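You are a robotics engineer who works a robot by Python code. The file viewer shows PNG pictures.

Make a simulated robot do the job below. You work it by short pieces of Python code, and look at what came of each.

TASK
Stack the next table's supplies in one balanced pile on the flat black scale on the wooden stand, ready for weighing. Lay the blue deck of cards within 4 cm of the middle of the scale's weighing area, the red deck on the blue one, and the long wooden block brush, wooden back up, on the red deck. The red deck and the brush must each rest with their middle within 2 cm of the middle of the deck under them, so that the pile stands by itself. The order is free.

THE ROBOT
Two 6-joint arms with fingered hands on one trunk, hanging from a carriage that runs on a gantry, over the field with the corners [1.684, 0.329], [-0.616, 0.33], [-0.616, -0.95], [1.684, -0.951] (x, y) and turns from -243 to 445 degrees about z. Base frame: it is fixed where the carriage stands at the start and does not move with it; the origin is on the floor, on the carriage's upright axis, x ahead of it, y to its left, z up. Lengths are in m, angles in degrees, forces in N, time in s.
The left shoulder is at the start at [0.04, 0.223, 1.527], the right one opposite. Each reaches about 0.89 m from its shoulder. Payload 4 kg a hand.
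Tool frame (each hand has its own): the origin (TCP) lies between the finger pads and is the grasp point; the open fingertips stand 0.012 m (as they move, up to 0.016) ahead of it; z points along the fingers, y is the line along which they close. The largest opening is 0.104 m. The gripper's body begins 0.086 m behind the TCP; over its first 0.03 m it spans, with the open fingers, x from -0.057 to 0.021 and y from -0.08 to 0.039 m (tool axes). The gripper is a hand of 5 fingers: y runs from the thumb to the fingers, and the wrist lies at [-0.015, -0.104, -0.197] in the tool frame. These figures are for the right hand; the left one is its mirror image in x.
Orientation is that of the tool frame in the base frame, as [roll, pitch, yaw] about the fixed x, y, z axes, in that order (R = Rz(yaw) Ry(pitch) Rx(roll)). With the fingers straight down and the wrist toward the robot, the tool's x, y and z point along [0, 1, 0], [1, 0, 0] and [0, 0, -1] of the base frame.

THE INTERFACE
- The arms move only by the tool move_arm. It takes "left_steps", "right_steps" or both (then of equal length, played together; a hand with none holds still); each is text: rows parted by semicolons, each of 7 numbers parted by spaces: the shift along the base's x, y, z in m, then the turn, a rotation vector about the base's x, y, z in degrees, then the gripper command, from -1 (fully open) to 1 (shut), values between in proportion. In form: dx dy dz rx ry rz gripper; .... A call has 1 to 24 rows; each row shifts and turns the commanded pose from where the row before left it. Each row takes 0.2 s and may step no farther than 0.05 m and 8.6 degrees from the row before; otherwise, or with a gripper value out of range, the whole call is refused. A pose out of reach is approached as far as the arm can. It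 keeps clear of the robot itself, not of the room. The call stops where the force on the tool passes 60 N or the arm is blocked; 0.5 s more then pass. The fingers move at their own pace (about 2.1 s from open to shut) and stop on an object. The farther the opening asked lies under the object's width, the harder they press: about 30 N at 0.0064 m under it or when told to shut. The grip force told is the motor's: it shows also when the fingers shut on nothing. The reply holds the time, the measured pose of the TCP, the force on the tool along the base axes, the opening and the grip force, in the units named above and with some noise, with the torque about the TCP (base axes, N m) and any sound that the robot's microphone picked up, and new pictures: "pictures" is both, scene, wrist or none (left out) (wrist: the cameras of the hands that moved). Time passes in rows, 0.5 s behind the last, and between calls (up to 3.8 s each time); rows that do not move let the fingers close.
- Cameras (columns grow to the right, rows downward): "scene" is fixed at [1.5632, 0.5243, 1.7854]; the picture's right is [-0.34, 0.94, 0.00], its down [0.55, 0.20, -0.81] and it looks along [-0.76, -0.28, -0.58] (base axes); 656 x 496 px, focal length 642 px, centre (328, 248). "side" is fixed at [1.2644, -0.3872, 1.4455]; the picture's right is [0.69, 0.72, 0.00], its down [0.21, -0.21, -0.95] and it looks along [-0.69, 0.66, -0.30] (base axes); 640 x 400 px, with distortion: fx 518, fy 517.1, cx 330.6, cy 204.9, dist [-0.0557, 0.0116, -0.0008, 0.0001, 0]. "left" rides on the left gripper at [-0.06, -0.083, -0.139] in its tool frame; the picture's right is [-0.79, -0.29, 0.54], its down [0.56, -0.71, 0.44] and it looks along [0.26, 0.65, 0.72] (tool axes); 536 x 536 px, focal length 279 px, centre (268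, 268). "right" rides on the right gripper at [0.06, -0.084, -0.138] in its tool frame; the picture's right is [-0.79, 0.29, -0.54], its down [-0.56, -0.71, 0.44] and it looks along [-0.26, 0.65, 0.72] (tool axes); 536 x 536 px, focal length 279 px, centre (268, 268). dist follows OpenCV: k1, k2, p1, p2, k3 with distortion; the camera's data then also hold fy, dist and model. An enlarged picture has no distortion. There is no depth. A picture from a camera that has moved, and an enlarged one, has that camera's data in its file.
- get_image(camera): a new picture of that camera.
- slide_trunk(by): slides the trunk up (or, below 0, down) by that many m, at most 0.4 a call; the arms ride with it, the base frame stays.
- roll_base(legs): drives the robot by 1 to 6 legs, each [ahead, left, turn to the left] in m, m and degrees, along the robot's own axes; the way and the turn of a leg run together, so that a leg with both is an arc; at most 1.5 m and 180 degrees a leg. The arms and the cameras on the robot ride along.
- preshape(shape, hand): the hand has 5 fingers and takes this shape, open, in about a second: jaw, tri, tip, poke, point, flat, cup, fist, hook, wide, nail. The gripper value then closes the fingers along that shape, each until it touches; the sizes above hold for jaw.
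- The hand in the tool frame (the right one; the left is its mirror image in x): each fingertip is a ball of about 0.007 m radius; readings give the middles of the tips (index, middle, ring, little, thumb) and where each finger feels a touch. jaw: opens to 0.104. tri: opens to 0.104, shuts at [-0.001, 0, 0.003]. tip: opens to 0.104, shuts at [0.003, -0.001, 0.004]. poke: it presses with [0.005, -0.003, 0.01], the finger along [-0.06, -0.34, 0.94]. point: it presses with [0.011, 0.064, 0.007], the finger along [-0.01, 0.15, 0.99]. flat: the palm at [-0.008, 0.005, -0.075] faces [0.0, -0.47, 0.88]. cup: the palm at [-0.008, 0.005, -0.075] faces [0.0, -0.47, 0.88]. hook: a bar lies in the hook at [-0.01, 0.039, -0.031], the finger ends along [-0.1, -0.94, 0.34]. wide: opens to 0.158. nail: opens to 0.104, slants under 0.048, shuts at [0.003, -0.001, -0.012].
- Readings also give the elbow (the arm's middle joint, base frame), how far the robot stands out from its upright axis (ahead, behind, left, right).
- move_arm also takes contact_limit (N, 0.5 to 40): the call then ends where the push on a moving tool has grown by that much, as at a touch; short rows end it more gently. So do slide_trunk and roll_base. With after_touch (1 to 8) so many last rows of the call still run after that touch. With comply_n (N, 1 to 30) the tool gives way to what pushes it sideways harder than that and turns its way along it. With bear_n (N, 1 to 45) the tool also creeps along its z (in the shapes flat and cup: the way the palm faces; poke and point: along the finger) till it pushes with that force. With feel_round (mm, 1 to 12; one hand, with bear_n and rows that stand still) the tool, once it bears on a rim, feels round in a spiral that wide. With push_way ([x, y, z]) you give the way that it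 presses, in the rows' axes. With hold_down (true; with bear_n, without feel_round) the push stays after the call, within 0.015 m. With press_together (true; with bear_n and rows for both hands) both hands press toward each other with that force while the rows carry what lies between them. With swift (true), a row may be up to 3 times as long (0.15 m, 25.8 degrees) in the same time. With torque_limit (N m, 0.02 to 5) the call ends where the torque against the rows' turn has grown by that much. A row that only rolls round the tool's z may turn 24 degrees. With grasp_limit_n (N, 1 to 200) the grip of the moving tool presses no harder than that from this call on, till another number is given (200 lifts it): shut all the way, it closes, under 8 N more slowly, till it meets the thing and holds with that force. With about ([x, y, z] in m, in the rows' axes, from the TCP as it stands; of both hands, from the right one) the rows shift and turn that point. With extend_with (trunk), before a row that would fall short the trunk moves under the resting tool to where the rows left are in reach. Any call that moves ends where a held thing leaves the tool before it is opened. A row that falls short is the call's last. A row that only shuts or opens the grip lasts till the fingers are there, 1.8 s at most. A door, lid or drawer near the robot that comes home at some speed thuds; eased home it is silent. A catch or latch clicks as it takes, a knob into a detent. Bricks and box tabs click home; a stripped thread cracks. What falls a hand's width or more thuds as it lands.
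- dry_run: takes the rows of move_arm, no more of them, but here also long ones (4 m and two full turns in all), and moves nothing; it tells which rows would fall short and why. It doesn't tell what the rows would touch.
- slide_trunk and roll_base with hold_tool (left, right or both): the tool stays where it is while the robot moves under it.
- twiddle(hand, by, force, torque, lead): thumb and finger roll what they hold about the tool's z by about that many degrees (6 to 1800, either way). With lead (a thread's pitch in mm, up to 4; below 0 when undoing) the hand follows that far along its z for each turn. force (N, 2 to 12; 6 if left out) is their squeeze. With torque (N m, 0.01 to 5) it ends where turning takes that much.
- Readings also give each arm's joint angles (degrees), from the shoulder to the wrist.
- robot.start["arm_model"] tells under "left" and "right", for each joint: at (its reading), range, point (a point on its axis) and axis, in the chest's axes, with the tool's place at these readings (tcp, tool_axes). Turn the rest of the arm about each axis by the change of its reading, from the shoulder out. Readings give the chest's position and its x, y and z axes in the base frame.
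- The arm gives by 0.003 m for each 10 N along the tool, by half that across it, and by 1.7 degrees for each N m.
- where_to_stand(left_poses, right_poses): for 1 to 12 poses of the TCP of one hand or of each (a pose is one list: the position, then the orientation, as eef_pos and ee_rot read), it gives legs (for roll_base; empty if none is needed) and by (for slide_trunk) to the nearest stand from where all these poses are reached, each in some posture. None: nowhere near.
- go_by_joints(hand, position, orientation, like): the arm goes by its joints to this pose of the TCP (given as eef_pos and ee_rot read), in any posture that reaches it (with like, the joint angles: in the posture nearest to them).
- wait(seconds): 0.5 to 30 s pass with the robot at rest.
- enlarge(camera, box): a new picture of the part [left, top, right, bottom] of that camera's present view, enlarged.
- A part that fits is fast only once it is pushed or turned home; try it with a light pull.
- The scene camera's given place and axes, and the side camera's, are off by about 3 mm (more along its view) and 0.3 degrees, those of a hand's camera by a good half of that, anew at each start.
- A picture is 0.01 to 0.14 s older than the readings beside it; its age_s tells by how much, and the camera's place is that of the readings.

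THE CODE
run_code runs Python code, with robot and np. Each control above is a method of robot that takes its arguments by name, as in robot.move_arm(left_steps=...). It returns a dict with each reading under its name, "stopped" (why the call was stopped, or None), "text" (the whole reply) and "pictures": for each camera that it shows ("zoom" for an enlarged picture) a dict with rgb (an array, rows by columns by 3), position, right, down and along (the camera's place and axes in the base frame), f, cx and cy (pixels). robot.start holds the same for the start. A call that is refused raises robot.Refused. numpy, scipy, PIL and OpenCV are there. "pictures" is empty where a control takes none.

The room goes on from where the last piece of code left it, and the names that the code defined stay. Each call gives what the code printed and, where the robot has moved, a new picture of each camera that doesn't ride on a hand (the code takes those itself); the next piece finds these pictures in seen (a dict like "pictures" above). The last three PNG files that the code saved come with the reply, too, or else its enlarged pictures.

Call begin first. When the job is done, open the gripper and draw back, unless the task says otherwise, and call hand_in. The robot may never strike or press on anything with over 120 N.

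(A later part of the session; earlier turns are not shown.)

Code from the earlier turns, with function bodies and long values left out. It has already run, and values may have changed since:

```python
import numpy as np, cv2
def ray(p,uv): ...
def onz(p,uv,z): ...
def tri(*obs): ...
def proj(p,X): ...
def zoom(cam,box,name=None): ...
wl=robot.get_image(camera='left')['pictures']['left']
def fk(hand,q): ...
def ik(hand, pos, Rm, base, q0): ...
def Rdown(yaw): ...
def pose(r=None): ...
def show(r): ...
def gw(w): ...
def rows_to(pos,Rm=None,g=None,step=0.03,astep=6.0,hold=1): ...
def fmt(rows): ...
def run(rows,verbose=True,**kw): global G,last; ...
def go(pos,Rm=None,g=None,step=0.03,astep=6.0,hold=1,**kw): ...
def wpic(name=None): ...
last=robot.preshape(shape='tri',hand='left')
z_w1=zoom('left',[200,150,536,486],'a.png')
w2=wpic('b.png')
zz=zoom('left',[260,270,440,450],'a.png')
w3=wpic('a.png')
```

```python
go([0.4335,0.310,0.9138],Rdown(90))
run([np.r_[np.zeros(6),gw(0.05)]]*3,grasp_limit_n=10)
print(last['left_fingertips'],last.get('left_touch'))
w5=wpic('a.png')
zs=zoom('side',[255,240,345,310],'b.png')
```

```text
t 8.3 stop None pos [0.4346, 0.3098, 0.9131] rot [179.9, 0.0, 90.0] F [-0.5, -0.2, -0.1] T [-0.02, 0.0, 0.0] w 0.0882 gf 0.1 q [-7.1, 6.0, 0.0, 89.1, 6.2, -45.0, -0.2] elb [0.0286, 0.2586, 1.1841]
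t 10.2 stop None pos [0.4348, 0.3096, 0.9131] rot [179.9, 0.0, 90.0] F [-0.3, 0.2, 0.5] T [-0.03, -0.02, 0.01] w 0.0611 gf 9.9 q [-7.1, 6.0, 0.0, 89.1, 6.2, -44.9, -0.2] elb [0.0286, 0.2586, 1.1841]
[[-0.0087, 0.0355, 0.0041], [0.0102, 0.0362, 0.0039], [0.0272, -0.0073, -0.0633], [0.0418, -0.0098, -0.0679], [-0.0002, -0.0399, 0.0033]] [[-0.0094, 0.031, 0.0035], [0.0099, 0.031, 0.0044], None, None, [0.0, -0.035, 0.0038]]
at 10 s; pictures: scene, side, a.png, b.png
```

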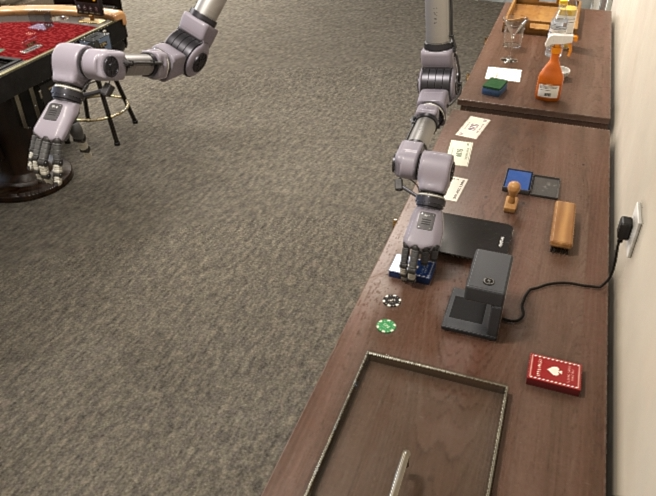

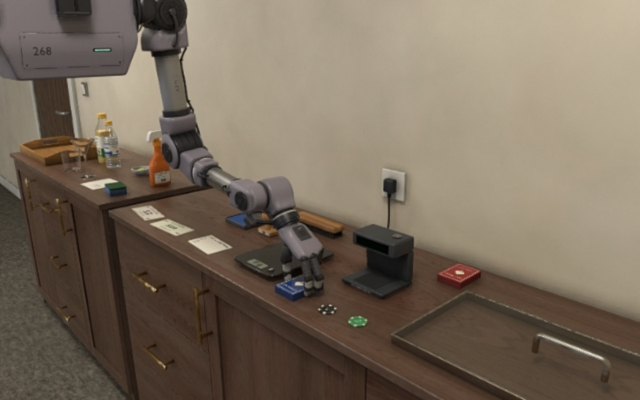

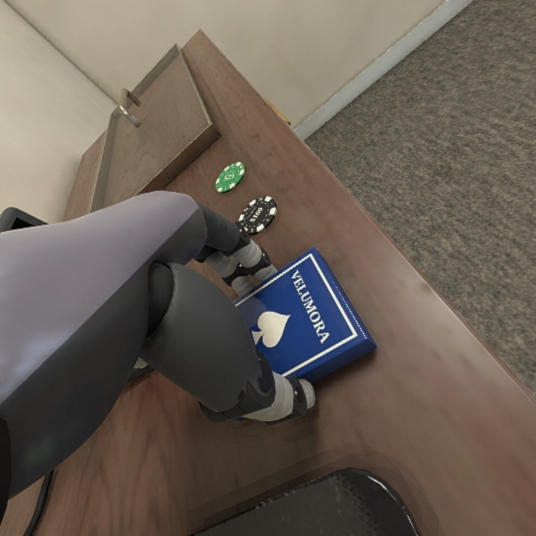

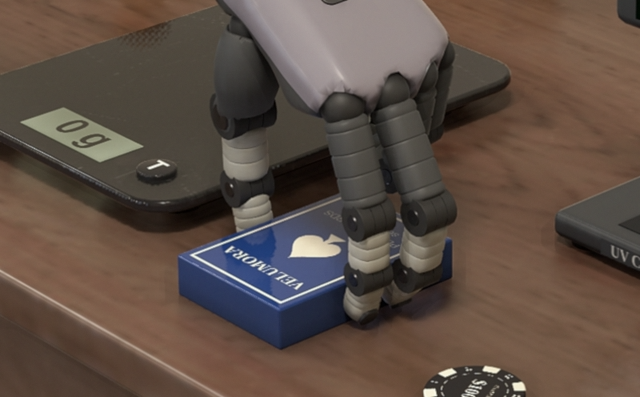

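```python
go([0.4348,0.310,0.975],Rdown(90),step=0.012)
print(last.get('left_touch'))
go([0.276,0.407,0.975],Rdown(90),step=0.02)
print(last.get('left_touch'))
w6=wpic('a.png')
zs=zoom('side',[215,195,365,305],'b.png')
zc=zoom('scene',[400,170,530,290],'c.png')
```

```text
t 11.9 stop None pos [0.433, 0.3122, 0.9777] rot [179.9, 0.0, 90.0] F [0.0, -0.6, -0.1] T [-0.01, 0.03, 0.0] w 0.0611 gf 9.8 q [-8.9, 7.7, 0.0, 102.3, 6.5, -56.2, 1.9] elb [0.0192, 0.2669, 1.1855]
[[-0.0083, 0.0314, 0.0035], [0.0097, 0.0316, 0.0042], None, None, [0.0005, -0.0352, 0.003]]
t 14.5 stop None pos [0.2758, 0.4062, 0.973] rot [-179.8, 0.2, 89.9] F [0.2, 0.4, -0.4] T [0.01, 0.02, 0.01] w 0.0611 gf 9.9 q [-40.5, 34.2, 0.0, 113.0, 13.0, -34.3, 22.8] elb [-0.1214, 0.4157, 1.2909]
[[-0.0092, 0.0304, 0.0039], [0.0103, 0.0305, 0.004], None, None, [0.0007, -0.0352, 0.0034]]
at 14 s; pictures: scene, side, a.png, b.png, c.png
```

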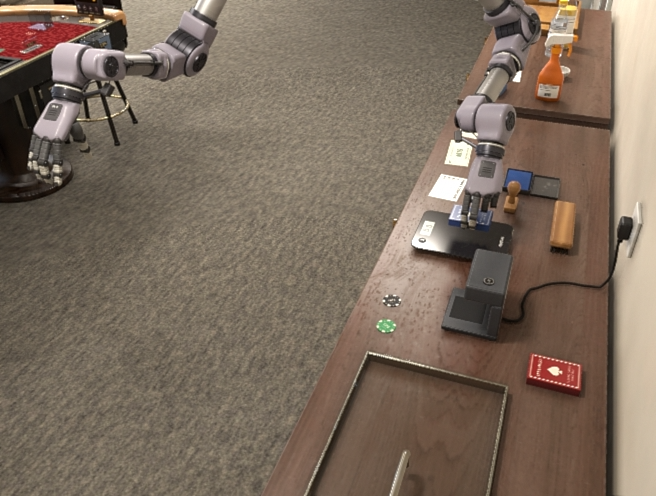

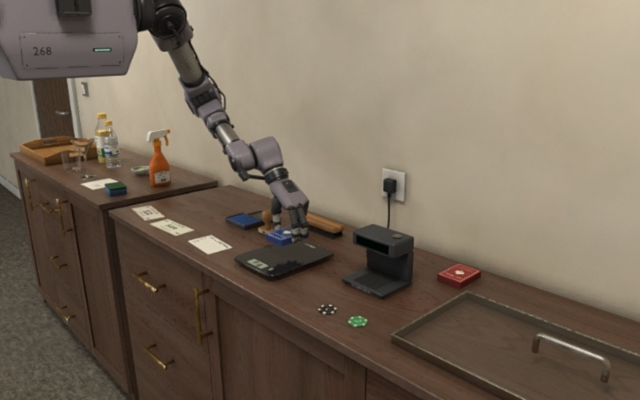

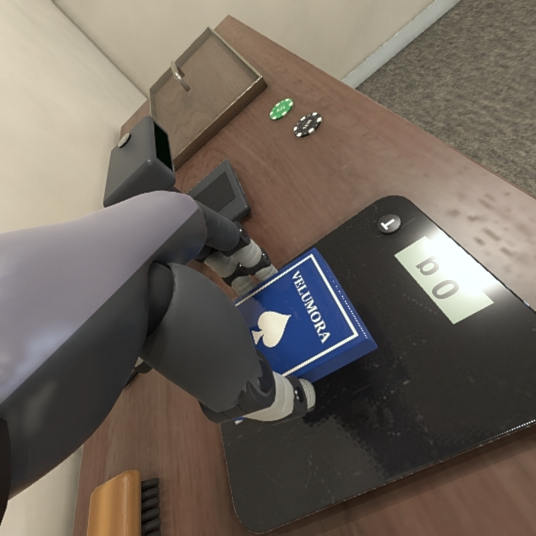

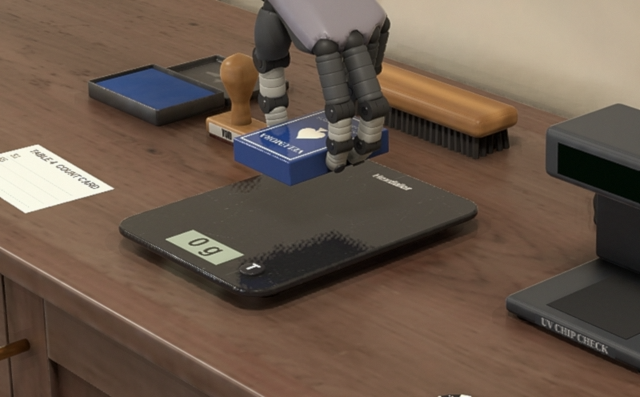

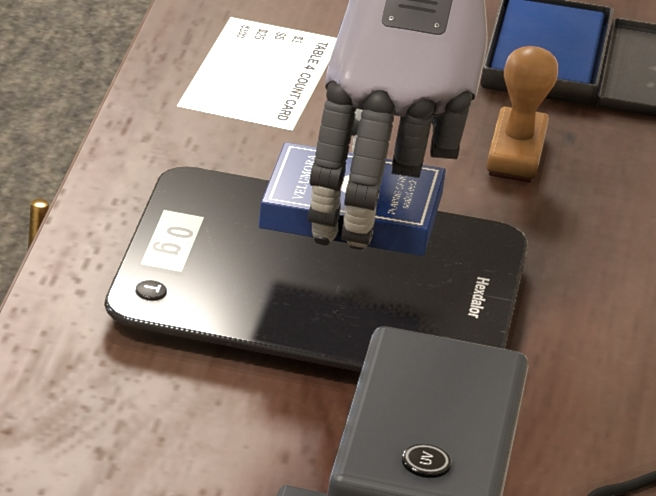

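```python
for uv in [(330,236),(370,204),(440,230),(520,300),(500,436),(300,517),(222,440),(232,500)]: print(uv,onz(w6,uv,0.919))
go([0.276,0.408,0.945],Rdown(90),step=0.012)
go([0.276,0.408,0.925],Rdown(90),step=0.002,contact_limit=2.5)
print(last.get('left_touch'))
zs=zoom('side',[225,215,345,300],'b.png')
```

```text
(330, 236) [0.3543 0.3498 0.919 ]
(370, 204) [0.3582 0.3079 0.919 ]
(440, 230) [0.3021 0.2863 0.919 ]
(520, 300) [0.2393 0.2856 0.919 ]
(500, 436) [0.1901 0.3373 0.919 ]
(300, 517) [0.19   0.4553 0.919 ]
(222, 440) [0.2483 0.5024 0.919 ]
(232, 500) [0.2112 0.5025 0.919 ]
t 15.6 stop None pos [0.2771, 0.4084, 0.9444] rot [-179.9, -0.5, 90.1] F [0.1, 0.6, -1.1] T [-0.02, -0.02, -0.05] w 0.061 gf 10.2 q [-37.4, 29.9, 0.0, 107.5, 14.2, -32.0, 16.6] elb [-0.1188, 0.396, 1.2722]
t 17.9 stop stopped in row 9 (left hand): the force on the tool changed by as much as was asked; the commanded pose now lies on the row's line, as far along as the tool got pos [0.2759, 0.4097, 0.9311] rot [179.9, 0.1, 89.9] F [-0.3, 0.1, 1.0] T [-0.01, -0.02, -0.03] w 0.0602 gf 10.0 q [-36.0, 28.5, 0.0, 104.8, 15.9, -30.5, 13.7] elb [-0.1159, 0.3903, 1.2643]
[[-0.0089, 0.0309, 0.004], [0.0105, 0.0312, 0.0046], None, None, [0.0003, -0.0353, 0.0026]]
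at 18 s; pictures: scene, side, b.png
```

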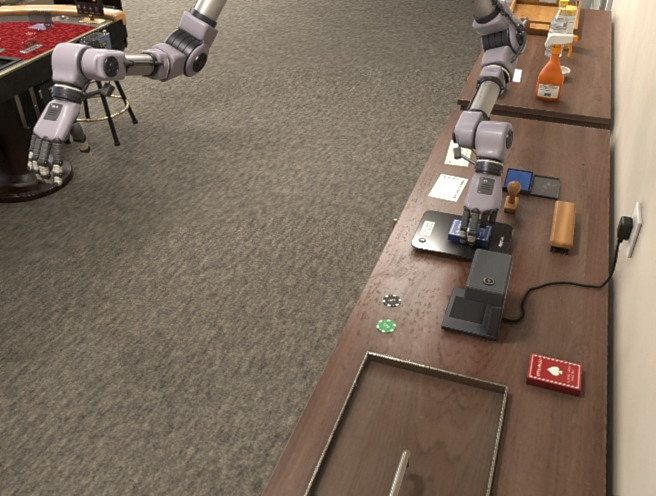

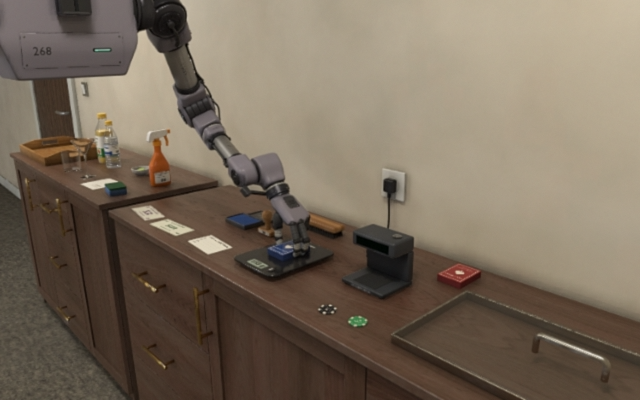

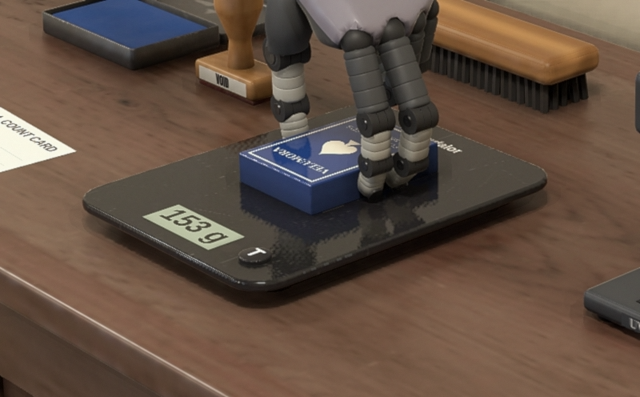

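```python
run([np.r_[np.zeros(6),gw(0.088)]]*3)
go([0.276,0.409,0.97],Rdown(90),step=0.012)
go([0.28,0.36,1.06],Rdown(90),step=0.025)
w7=wpic('a.png')
zs=zoom('side',[225,215,345,300],'b.png')
q0=last['left_joint angles']
T={'start':([0.28,0.36,1.06],90),'scale':([0.276,0.409,0.95],90),'scaleH':([0.276,0.409,1.08],90),'mid':([0.45,0.55,1.09],90),'red':([0.655,0.632,0.912],90),'redH':([0.655,0.632,1.09],90)}
for base in [(0.15,0.12,0,1.527),(0.2,0.15,0,1.527),(0.3,0.15,0,1.527),(0.25,0.2,0,1.527),(0.15,0.2,0,1.527)]:
    print(base)
    for k,(p,y) in T.items():
        q,e,pts=ik('left',np.array(p),Rdown(y),base,q0)
        print('  ',k,q.round(0),round(e,4),'elbow',pts[3].round(3),'wrist',pts[5].round(3))
```

```text
t 19.6 stop None pos [0.2747, 0.4093, 0.931] rot [180.0, 0.1, 89.9] F [0.4, -0.4, -0.4] T [0.02, -0.03, 0.0] w 0.0881 gf 0.1 q [-36.2, 28.5, 0.0, 104.8, 15.8, -30.5, 13.8] elb [-0.1161, 0.3868, 1.264]
t 20.7 stop None pos [0.2765, 0.4082, 0.9692] rot [180.0, 0.0, 90.0] F [0.7, 0.4, 0.1] T [0.0, 0.04, 0.04] w 0.0881 gf 0.0 q [-40.1, 33.5, 0.0, 112.1, 12.9, -33.5, 22.1] elb [-0.122, 0.4125, 1.2879]
t 22.1 stop None pos [0.2808, 0.3583, 1.0607] rot [180.0, 0.0, 90.0] F [-0.4, 0.4, -0.3] T [0.02, -0.03, -0.03] w 0.0881 gf 0.0 q [-44.8, 37.5, 0.0, 131.7, 6.6, -48.3, 32.8] elb [-0.132, 0.4343, 1.3122]
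(0.15, 0.12, 0, 1.527)
   start [-65. -14.   0. 144.   5. -42. -17.] 0.0014 elbow [-0.1    0.258  1.36 ] wrist [0.175 0.375 1.256]
   scale [-59.   5.   0. 119.  -1. -23.   6.] 0.0 elbow [-0.087  0.372  1.323] wrist [0.172 0.424 1.147]
   scaleH [-66.   4.   0. 144.  -4. -43.   7.] 0.0175 elbow [-0.111  0.369  1.36 ] wrist [0.189 0.414 1.272]
   mid [-57.  73.   0. 123.  -8. -35.  80.] 0.0199 elbow [0.122 0.672 1.447] wrist [0.354 0.546 1.275]
   red [ 15.  27.   0.  55.  42. -39. -24.] 0.0 elbow [0.297 0.499 1.238] wrist [0.551 0.647 1.109]
   redH [  4.  42.   0.  93.  41. -59.   2.] 0.0 elbow [0.239 0.574 1.275] wrist [0.551 0.647 1.287]
(0.2, 0.15, 0, 1.527)
   start [-66. -23.   0. 144.   6. -48. -27.] 0.0336 elbow [-0.037  0.239  1.371] wrist [0.219 0.385 1.253]
   scale [-65.  -3.   0. 120.   2. -18.  -5.] 0.0 elbow [-0.058  0.355  1.354] wrist [0.172 0.424 1.147]
   scaleH [-66. -13.   0. 144.  -2. -47. -12.] 0.0463 elbow [-0.054  0.294  1.363] wrist [0.224 0.408 1.263]
   mid [-66.  68.   0. 129. -21. -40.  84.] 0.022 elbow [0.137 0.693 1.447] wrist [0.351 0.539 1.275]
   red [  1.  27.   0.  73.  36. -39. -13.] 0.0 elbow [0.274 0.53  1.221] wrist [0.551 0.647 1.109]
   redH [-10.  47.   0. 106.  38. -55.  14.] 0.0 elbow [0.231 0.627 1.293] wrist [0.55  0.647 1.287]
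(0.3, 0.15, 0, 1.527)
   start [-66. -23.   0. 144.  -1. -62. -24.] 0.1012 elbow [0.063 0.239 1.371] wrist [0.32  0.387 1.26 ]
   scale [-66.  -1.   0. 100. -29.   1.  28.] 0.0575 elbow [0.038 0.369 1.359] wrist [0.21  0.424 1.103]
   scaleH [-66. -21.   0. 144.  -9. -61. -17.] 0.1105 elbow [0.058 0.252 1.368] wrist [0.322 0.394 1.269]
   mid [-66.  39.   0. 137. -17. -48.  50.] 0.0565 elbow [0.108 0.59  1.391] wrist [0.386 0.499 1.274]
   red [-19.  33.   0.  88.  35. -32.  -2.] 0.0 elbow [0.274 0.561 1.245] wrist [0.551 0.647 1.109]
   redH [-51.  79.   0. 112.   6. -24.  74.] 0.0118 elbow [0.31  0.711 1.463] wrist [0.558 0.64  1.28 ]
(0.25, 0.2, 0, 1.527)
   start [-66. -23.   0. 144.  11. -57. -29.] 0.0774 elbow [0.013 0.289 1.371] wrist [0.268 0.433 1.248]
   scale [-66. -15.   0. 118.   7. -19. -22.] 0.0269 elbow [-0.002  0.335  1.364] wrist [0.2   0.424 1.136]
   scaleH [-66. -23.   0. 144.   1. -55. -24.] 0.0781 elbow [0.013 0.289 1.371] wrist [0.269 0.436 1.258]
   mid [-66.  46.   0. 138. -15. -42.  56.] 0.0099 elbow [0.082 0.669 1.401] wrist [0.351 0.553 1.285]
   red [-11.  24.   0.  86.  26. -39.  -2.] 0.0 elbow [0.26  0.564 1.213] wrist [0.551 0.647 1.109]
   redH [-22.  48.   0. 118.  29. -54.  26.] 0.0 elbow [0.233 0.68  1.303] wrist [0.55  0.647 1.287]
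(0.15, 0.2, 0, 1.527)
   start [-66. -23.   0. 144.  19. -45. -35.] 0.0383 elbow [-0.086  0.289  1.369] wrist [0.169 0.429 1.24 ]
   scale [-58. -16.   0. 122.   3. -27. -19.] 0.0 elbow [-0.073  0.326  1.324] wrist [0.172 0.424 1.147]
   scaleH [-66. -23.   0. 144.  10. -41. -29.] 0.0264 elbow [-0.087  0.289  1.371] wrist [0.168 0.434 1.249]
   mid [-41.  38.   0. 136.   9. -56.  33.] 0.0 elbow [0.037 0.637 1.303] wrist [0.345 0.565 1.287]
   red [  9.  19.   0.  68.  26. -41. -11.] 0.0 elbow [0.268 0.537 1.211] wrist [0.551 0.647 1.109]
   redH [  4.  31.   0. 102.  28. -67.   7.] 0.0 elbow [0.238 0.602 1.236] wrist [0.551 0.647 1.287]
at 22 s; pictures: scene, side, a.png, b.png
```

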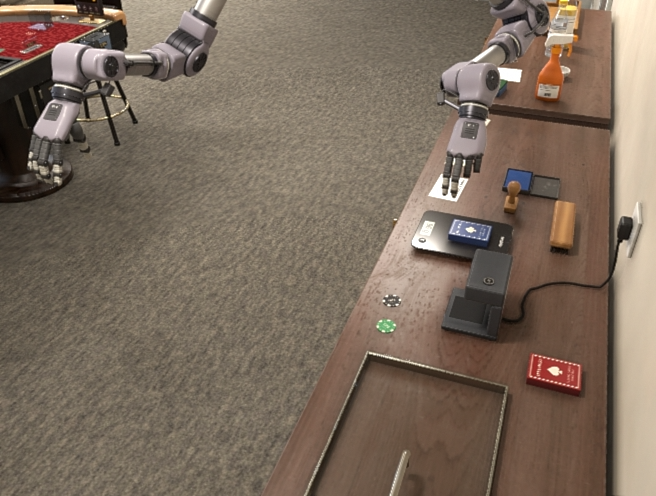

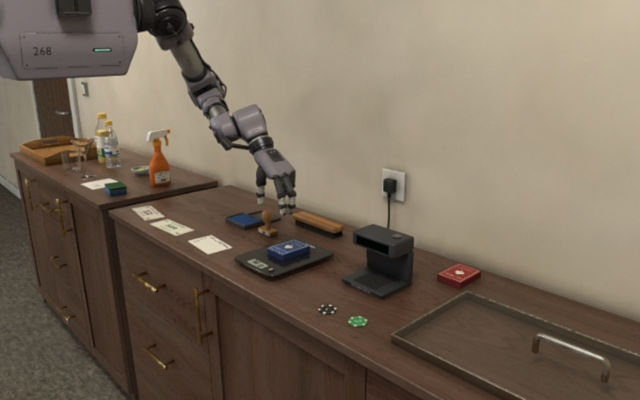

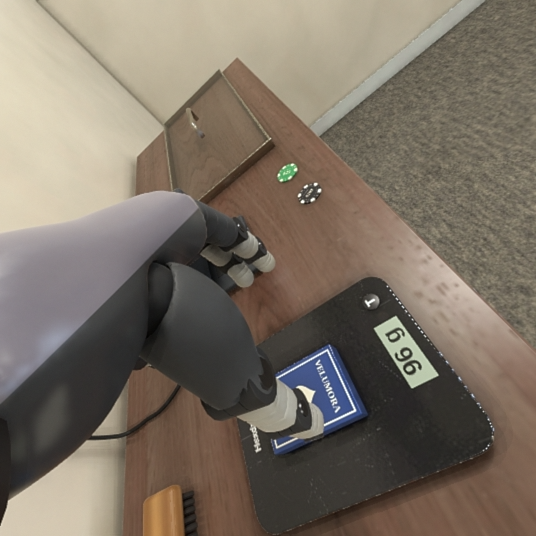

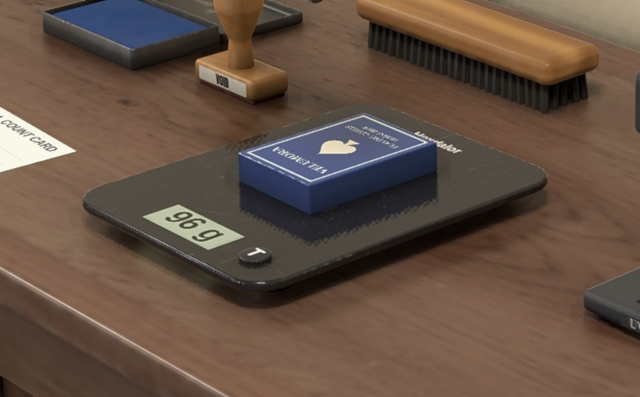

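```python
P=np.array([onz(w7,uv,0.936) for uv in [(330,344),(368,414),(275,454)]]);print(P,(P[0]+P[2])/2)
go([0.36,0.39,1.09],Rdown(90),step=0.025,hold=0)
go([0.485,0.505,1.09],Rdown(90),step=0.025)
print(last['stands out'])
w8=wpic('a.png')
```

```text
[[0.3052 0.3647 0.936 ]
 [0.2376 0.3619 0.936 ]
 [0.241  0.4578 0.936 ]] [0.2731 0.4113 0.936 ]
t 23.4 stop None pos [0.3612, 0.3903, 1.0913] rot [180.0, 0.1, 89.9] F [0.3, 0.3, -1.3] T [0.0, -0.06, 0.0] w 0.0881 gf 0.1 q [-30.5, 46.0, 0.0, 127.3, 19.8, -54.8, 32.1] elb [-0.0544, 0.4704, 1.3065]
t 25.4 stop None pos [0.4841, 0.5025, 1.088] rot [180.0, 0.1, 89.9] F [1.1, -0.2, 0.8] T [0.01, 0.02, 0.01] w 0.0881 gf 0.1 q [-1.5, 44.5, 0.0, 97.6, 41.0, -57.0, 6.3] elb [0.0622, 0.4649, 1.2813]
[0.668, 0.094, 0.565, 0.487]
at 25 s; pictures: scene, side, a.png
```

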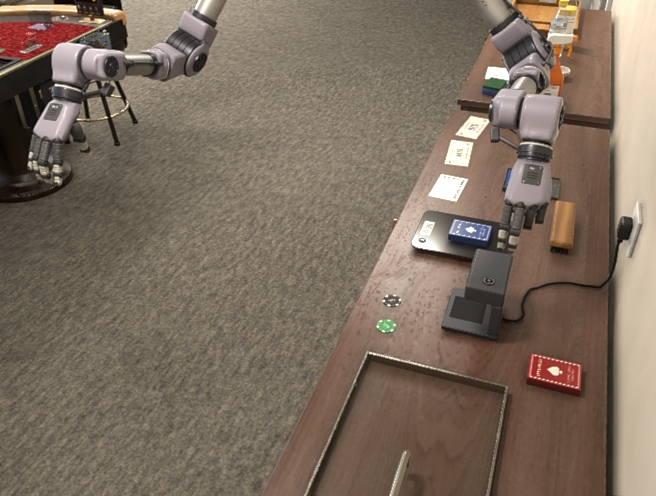

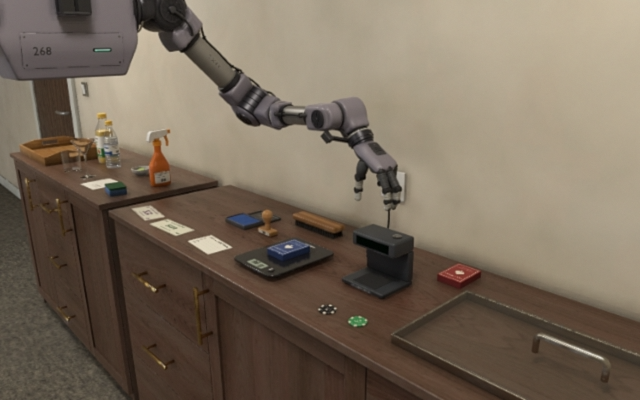

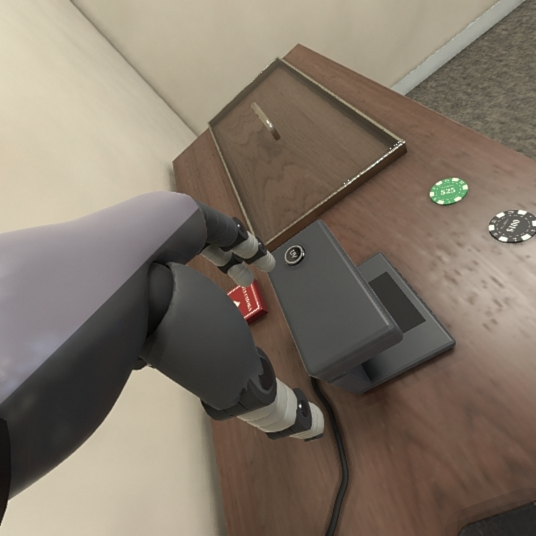

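```python
last=robot.roll_base(legs=[[0.17,0.118,0]]); show(last); print(last['robot x, y, heading'],last['stands out'],last['chest position'])
w9=wpic('a.png')
for uv in [(200,350),(215,440),(226,520),(174,165)]: print(onz(w8,uv,0.9))
```

```text
t 27.2 stop None pos [0.6473, 0.6212, 1.088] rot [180.0, 0.1, 90.2] F [0.6, 0.2, 0.0] T [0.0, 0.0, -0.01] w 0.0881 gf 0.2 q [-1.5, 44.5, 0.0, 97.7, 40.9, -57.0, 6.3] elb [0.2275, 0.5793, 1.2811]
[0.169, 0.1153, 0.4] [0.668, 0.094, 0.566, 0.487] [0.1658, 0.1163, 1.527]
[0.6334 0.7222 0.9   ]
[0.4993 0.7192 0.9   ]
[0.4179 0.7207 0.9   ]
[1.2765 0.7174 0.9   ]
at 27 s; pictures: scene, side, a.png
```

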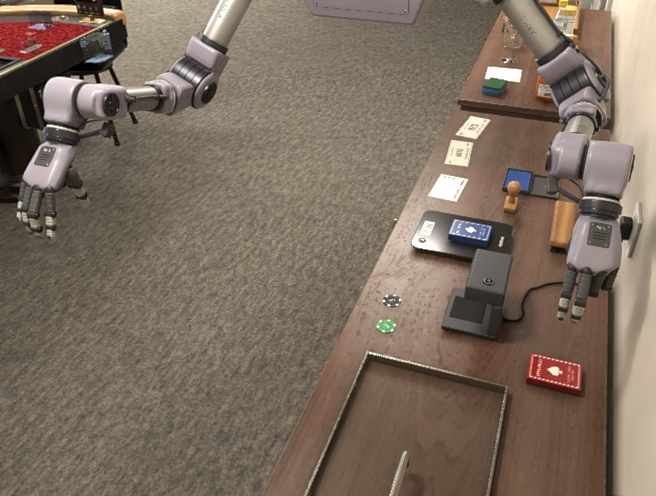

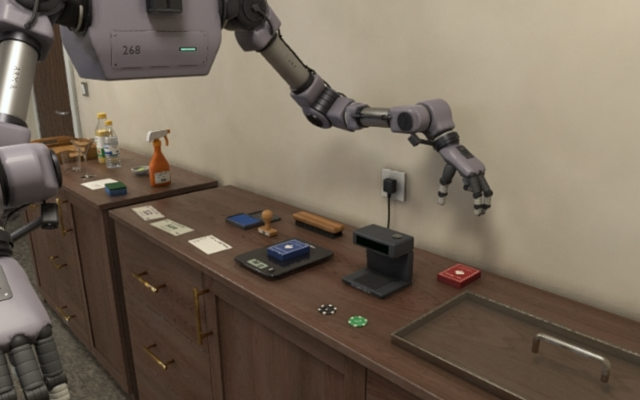

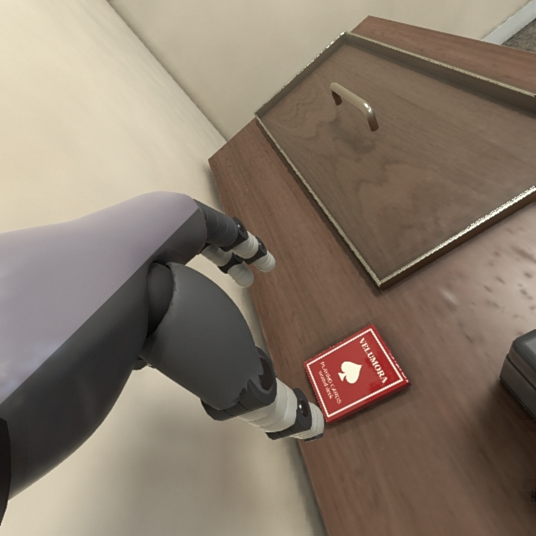

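```python
P=np.array([onz(w9,uv,0.918) for uv in [(373,323),(304,362),(410,382)]]);print(P,(P[1]+P[2])/2)
c=(P[1]+P[2])/2
print('lamp corner',onz(w9,(514,343),1.022),onz(w8,(326,219),1.022),onz(w8,(272,253),1.022),onz(w8,(308,373),1.022))
go([c[0],c[1],1.0],Rdown(90),step=0.015)
print(last['stands out'])
w10=wpic()
zz=zoom('left',[240,250,440,450],'a.png')
zs=zoom('side',[340,130,540,310],'b.png')
zc=zoom('scene',[450,200,650,410],'c.png')
```

```text
[[0.6866 0.5848 0.918 ]
 [0.6869 0.6768 0.918 ]
 [0.62   0.5851 0.918 ]] [0.6535 0.631  0.918 ]
lamp corner [0.5959 0.518  1.022 ] [0.5926 0.4419 1.022 ] [0.598  0.5057 1.022 ] [0.4728 0.5185 1.022 ]
t 28.8 stop None pos [0.6566, 0.6327, 1.0001] rot [180.0, 0.1, 90.2] F [0.3, -0.4, -0.1] T [0.02, 0.0, 0.01] w 0.0881 gf 0.1 q [4.0, 35.0, 0.0, 80.4, 39.5, -49.2, -7.4] elb [0.2529, 0.5386, 1.2491]
[0.668, 0.094, 0.576, 0.487]
at 29 s; pictures: scene, side, a.png, b.png, c.png
```

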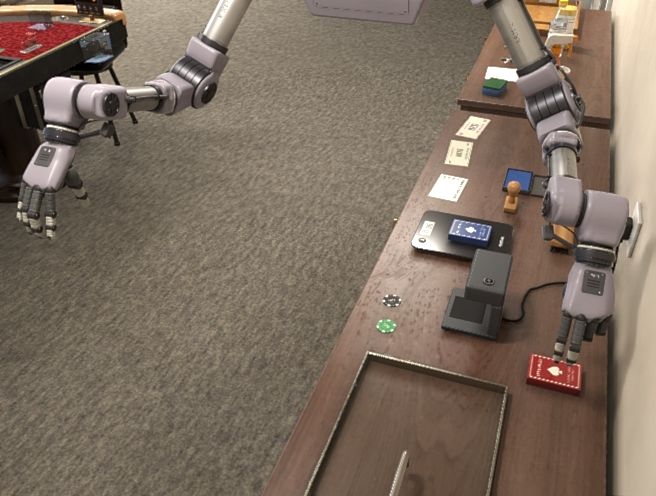

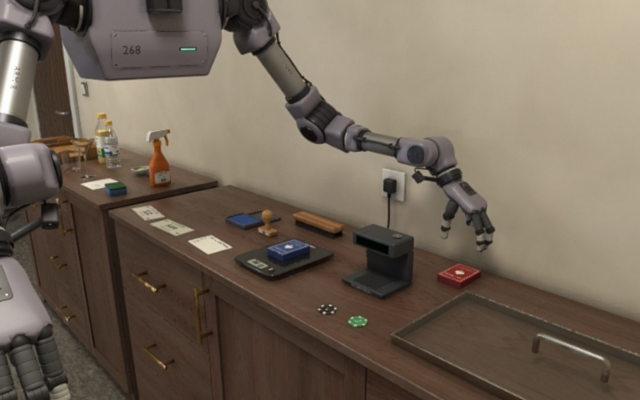

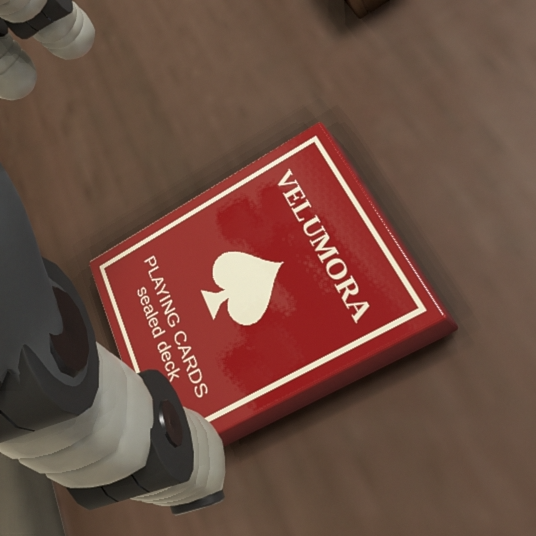

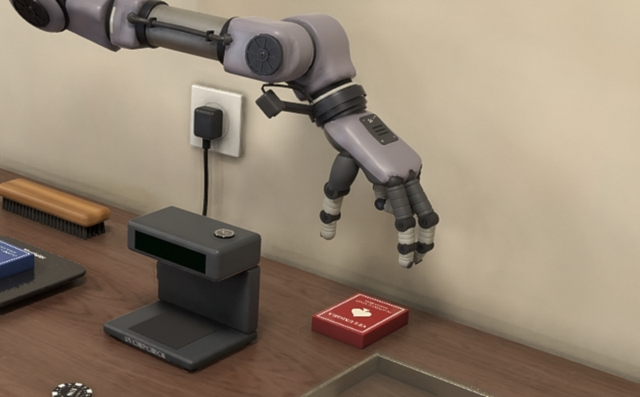

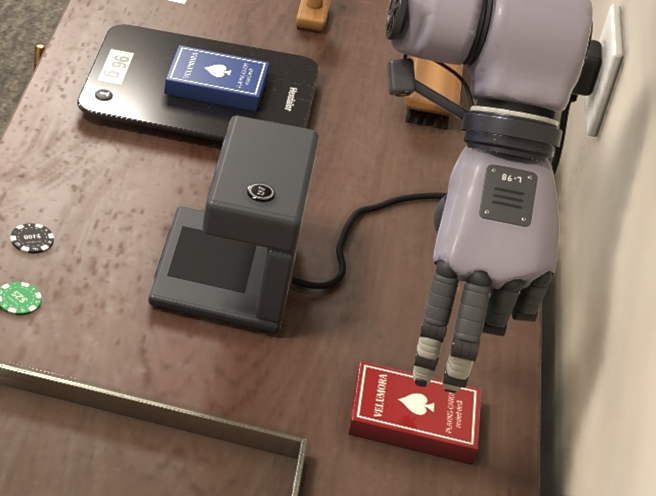

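```python
P=np.array([onz(zz,uv,0.918) for uv in [(316,137),(101,267),(425,309)]]);print(P,(P[1]+P[2])/2)
c=(P[1]+P[2])/2
go([c[0],c[1],0.945],Rdown(90),step=0.012,contact_limit=5)
if not last['stopped']:
    go([c[0],c[1],0.9135],Rdown(90),step=0.005,contact_limit=3)
print(last.get('left_touch'))
w11=wpic('a.png')
zs=zoom('side',[370,180,530,305],'b.png')
```

```text
[[0.683  0.5889 0.918 ]
 [0.6828 0.6731 0.918 ]
 [0.6253 0.5888 0.918 ]] [0.6541 0.631  0.918 ]
t 31.4 stop None pos [0.6534, 0.6295, 0.9451] rot [179.9, 0.2, 89.6] F [0.2, 0.5, -0.1] T [0.02, 0.03, -0.04] w 0.0881 gf 0.0 q [7.2, 30.4, 0.0, 69.0, 40.9, -42.9, -16.4] elb [0.2682, 0.5155, 1.2346]
t 33.3 stop None pos [0.6517, 0.6311, 0.9122] rot [-179.9, -0.3, 90.1] F [-0.3, -0.7, -0.3] T [-0.01, -0.03, -0.05] w 0.0881 gf 0.0 q [10.3, 27.9, 0.0, 60.5, 41.6, -38.7, -21.7] elb [0.2879, 0.5011, 1.2339]
None
at 33 s; pictures: scene, side, a.png, b.png
```

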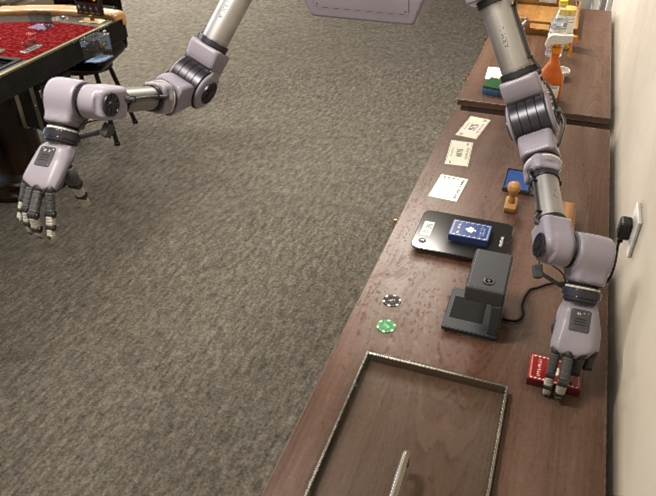

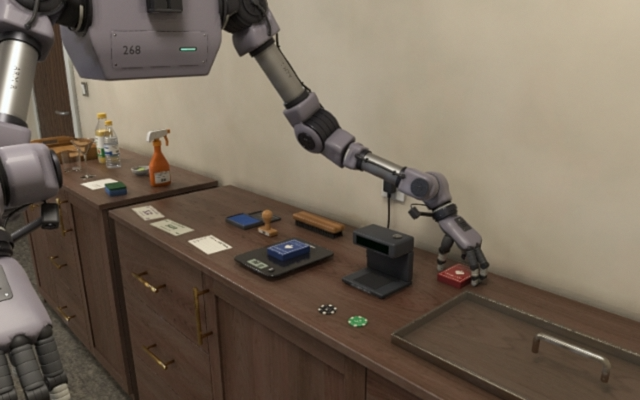

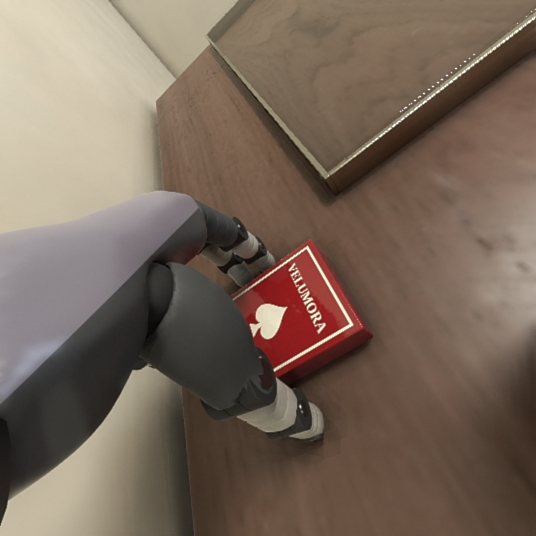

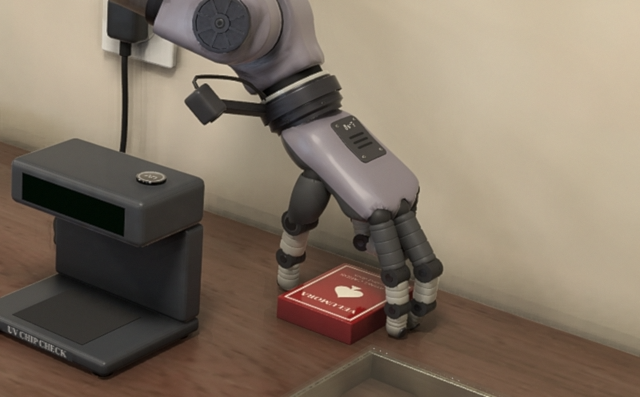

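```python
go([0.6555,0.631,0.9135],Rdown(90))
run([np.r_[np.zeros(6),gw(0.05)]]*3,grasp_limit_n=10)
print(last.get('left_touch'))
pg=pose()[0]
if 0.057<last['left_gripper_width']<0.068:
    go([pg[0],pg[1],0.96],Rdown(90),step=0.01)
    print(last.get('left_touch'))
w12=wpic('a.png')
zs=zoom('side',[370,180,530,305],'b.png')
```

```text
t 34.0 stop None pos [0.6562, 0.6308, 0.9142] rot [179.9, 0.1, 90.2] F [-1.3, -0.6, 0.4] T [-0.02, -0.04, 0.0] w 0.0881 gf 0.1 q [11.1, 28.0, 0.0, 59.7, 42.5, -39.0, -22.4] elb [0.2945, 0.5008, 1.2368]
t 35.9 stop None pos [0.6562, 0.631, 0.9142] rot [179.9, 0.1, 90.2] F [0.4, -1.7, -0.3] T [0.0, -0.07, -0.03] w 0.0609 gf 10.4 q [11.1, 28.0, 0.0, 59.8, 42.5, -38.9, -22.4] elb [0.2945, 0.5008, 1.2368]
[[-0.0092, 0.0322, 0.0042], [0.0106, 0.0326, 0.0037], None, None, [0.0002, -0.034, 0.0033]]
t 37.4 stop None pos [0.6561, 0.6316, 0.9606] rot [179.9, 0.1, 90.1] F [0.1, 0.4, -0.8] T [0.01, -0.04, -0.02] w 0.0609 gf 10.0 q [6.6, 31.4, 0.0, 72.0, 39.7, -44.9, -13.4] elb [0.2687, 0.5195, 1.2399]
[[-0.0084, 0.0319, 0.0036], [0.0098, 0.0318, 0.0037], None, None, [0.0002, -0.0342, 0.0031]]
at 37 s; pictures: scene, side, a.png, b.png
```

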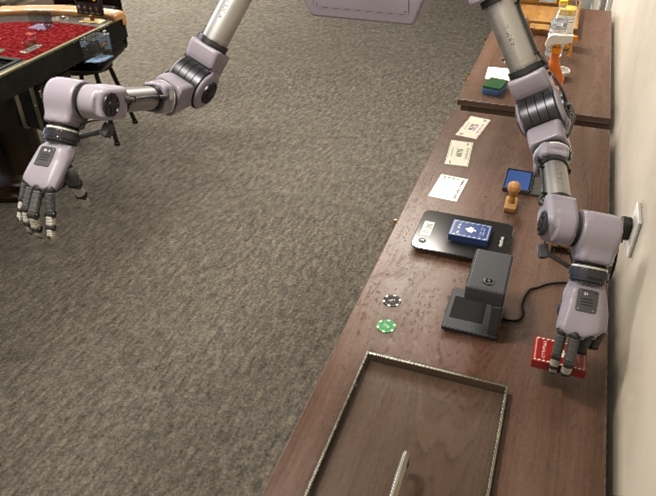

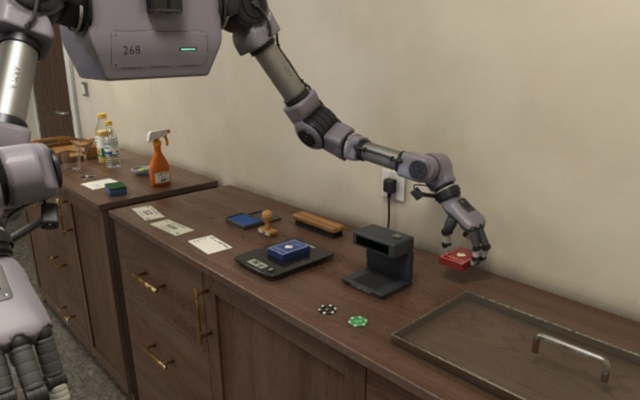

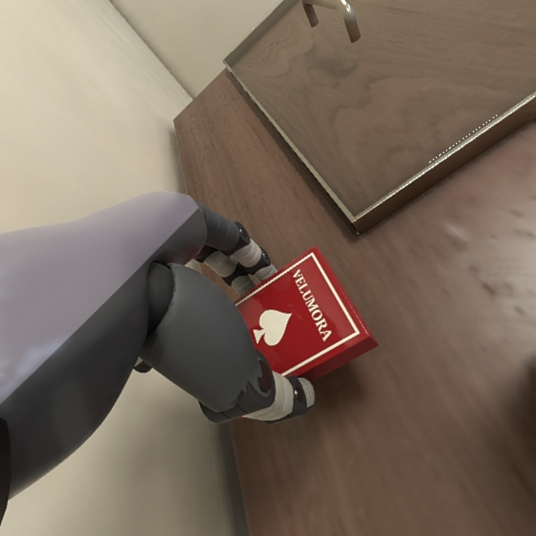

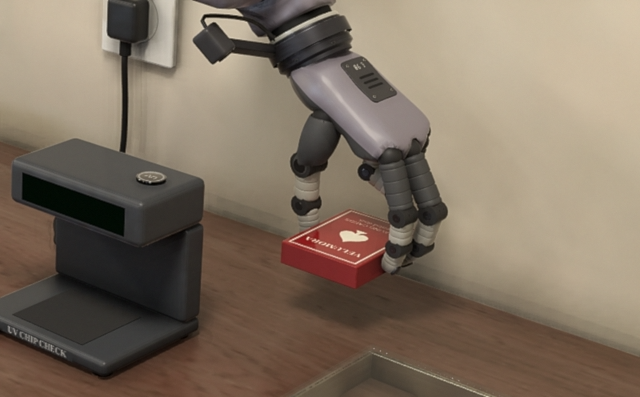

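```python
go([0.655,0.622,1.085],Rdown(90),step=0.02)
last=robot.roll_base(legs=[[-0.17,-0.10,0]]); show(last); print(last['robot x, y, heading'],last.get('left_touch'))
if not last['stopped']:
    go([0.36,0.43,1.08],Rdown(90),step=0.02)
    go([0.29,0.41,1.01],Rdown(90),step=0.02)
    go([0.275,0.41,0.975],Rdown(90),step=0.012)
print(last.get('left_touch'))
w13=wpic('a.png')
zs=zoom('side',[225,205,345,290],'b.png')
zc=zoom('scene',[410,180,520,280],'c.png')
```

```text
t 39.1 stop None pos [0.6541, 0.6197, 1.0844] rot [179.9, -0.1, 89.7] F [0.0, -0.8, -0.7] T [0.02, 0.02, -0.01] w 0.0609 gf 10.2 q [0.0, 43.0, 0.0, 96.3, 40.4, -57.5, 4.4] elb [0.2353, 0.5729, 1.2746]
t 40.5 stop None pos [0.4844, 0.5178, 1.083] rot [179.9, 0.0, 89.7] F [-0.7, -0.1, -0.8] T [0.02, -0.09, 0.02] w 0.0609 gf 10.1 q [0.0, 42.9, 0.0, 96.2, 40.4, -57.4, 4.3] elb [0.0678, 0.4727, 1.2771]
[0.0012, 0.0164, -0.1] [[-0.0088, 0.0316, 0.0039], [0.0103, 0.032, 0.0048], None, None, [-0.0006, -0.0341, 0.0024]]
t 42.6 stop None pos [0.3615, 0.4302, 1.0799] rot [179.8, -0.1, 89.7] F [1.4, -0.1, -2.0] T [0.06, -0.03, -0.01] w 0.0609 gf 10.2 q [-31.6, 50.0, 0.0, 123.0, 21.8, -48.9, 32.8] elb [-0.0541, 0.5012, 1.3216]
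t 44.5 stop None pos [0.29, 0.4125, 1.0087] rot [-179.6, 0.0, 90.2] F [-0.1, 0.8, -0.8] T [-0.01, 0.03, 0.01] w 0.0609 gf 10.2 q [-40.0, 36.9, 0.0, 119.0, 12.4, -40.3, 26.6] elb [-0.1163, 0.4431, 1.2963]
t 46.0 stop None pos [0.2751, 0.408, 0.976] rot [179.7, -0.2, 90.1] F [-0.1, -0.3, -0.8] T [0.01, -0.02, -0.04] w 0.0609 gf 10.6 q [-39.7, 30.9, 0.0, 114.5, 11.2, -36.3, 21.0] elb [-0.1293, 0.4128, 1.2817]
[[-0.0091, 0.0316, 0.0032], [0.011, 0.0322, 0.0039], None, None, [0.0003, -0.0339, 0.0027]]
at 46 s; pictures: scene, side, a.png, b.png, c.png
```

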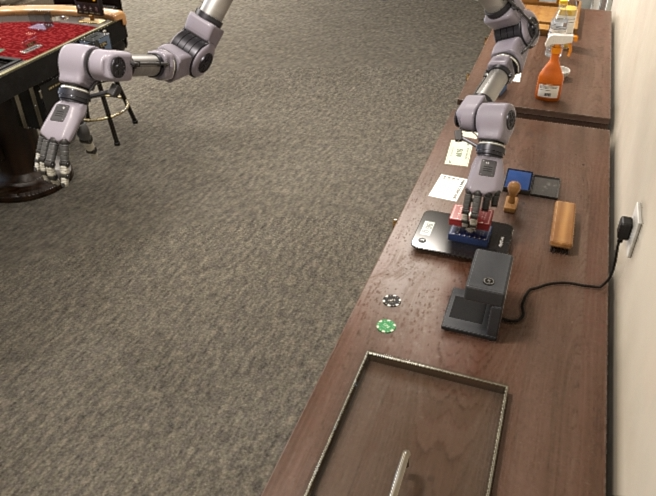

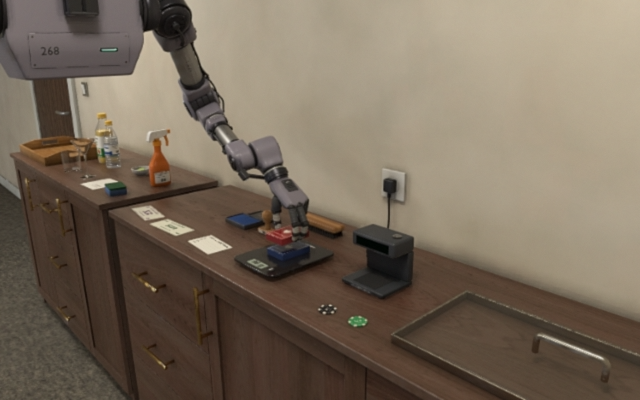

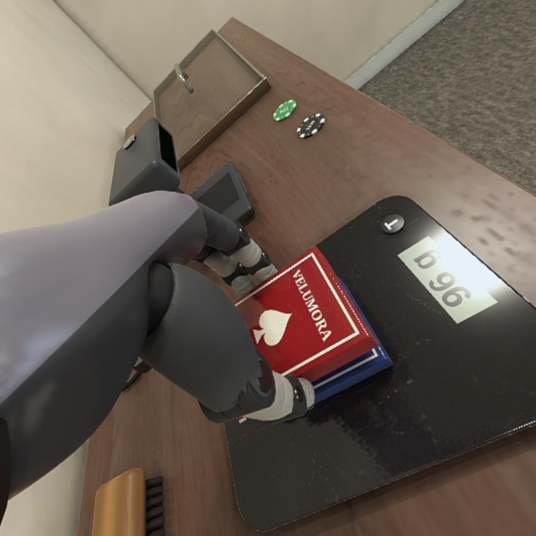

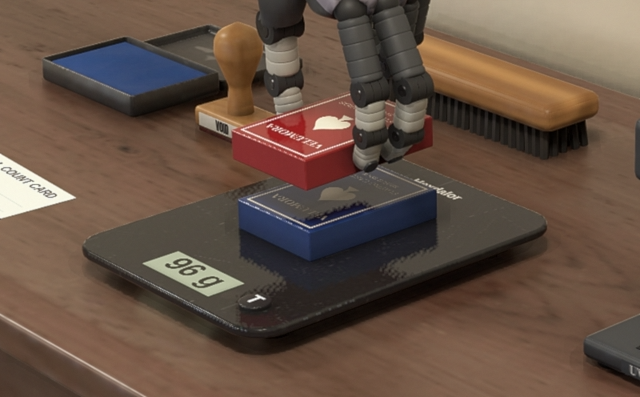

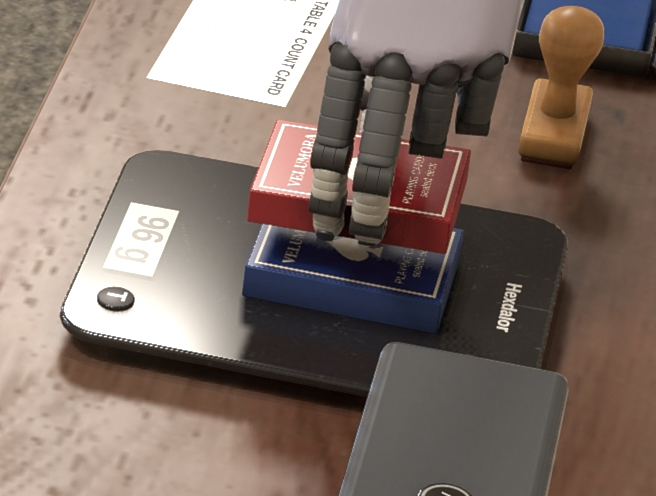

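```python
go([0.275,0.410,0.958],Rdown(90),step=0.008)
go([0.275,0.410,0.944],Rdown(90),step=0.002,contact_limit=2.5)
print(last.get('left_touch'))
zs=zoom('side',[225,205,345,290],'b.png')
```

```text
t 47.0 stop None pos [0.2776, 0.41, 0.9576] rot [179.7, -0.2, 90.1] F [0.3, 0.3, -0.8] T [0.02, -0.03, 0.0] w 0.0609 gf 10.3 q [-37.8, 28.8, 0.0, 111.0, 12.5, -34.9, 17.4] elb [-0.1251, 0.4025, 1.271]
t 48.8 stop stopped in row 6 (left hand): the force on the tool changed by as much as was asked; the commanded pose now lies on the row's line, as far along as the tool got pos [0.2743, 0.4103, 0.9487] rot [180.0, 0.4, 90.2] F [-0.5, -0.8, 0.7] T [0.01, -0.08, -0.01] w 0.0611 gf 9.7 q [-37.4, 28.3, 0.0, 109.6, 14.0, -34.0, 16.0] elb [-0.1238, 0.3985, 1.2681]
[[-0.0084, 0.0326, 0.0035], [0.0102, 0.0319, 0.004], None, None, [0.0004, -0.0337, 0.002]]
at 49 s; pictures: scene, side, b.png
```

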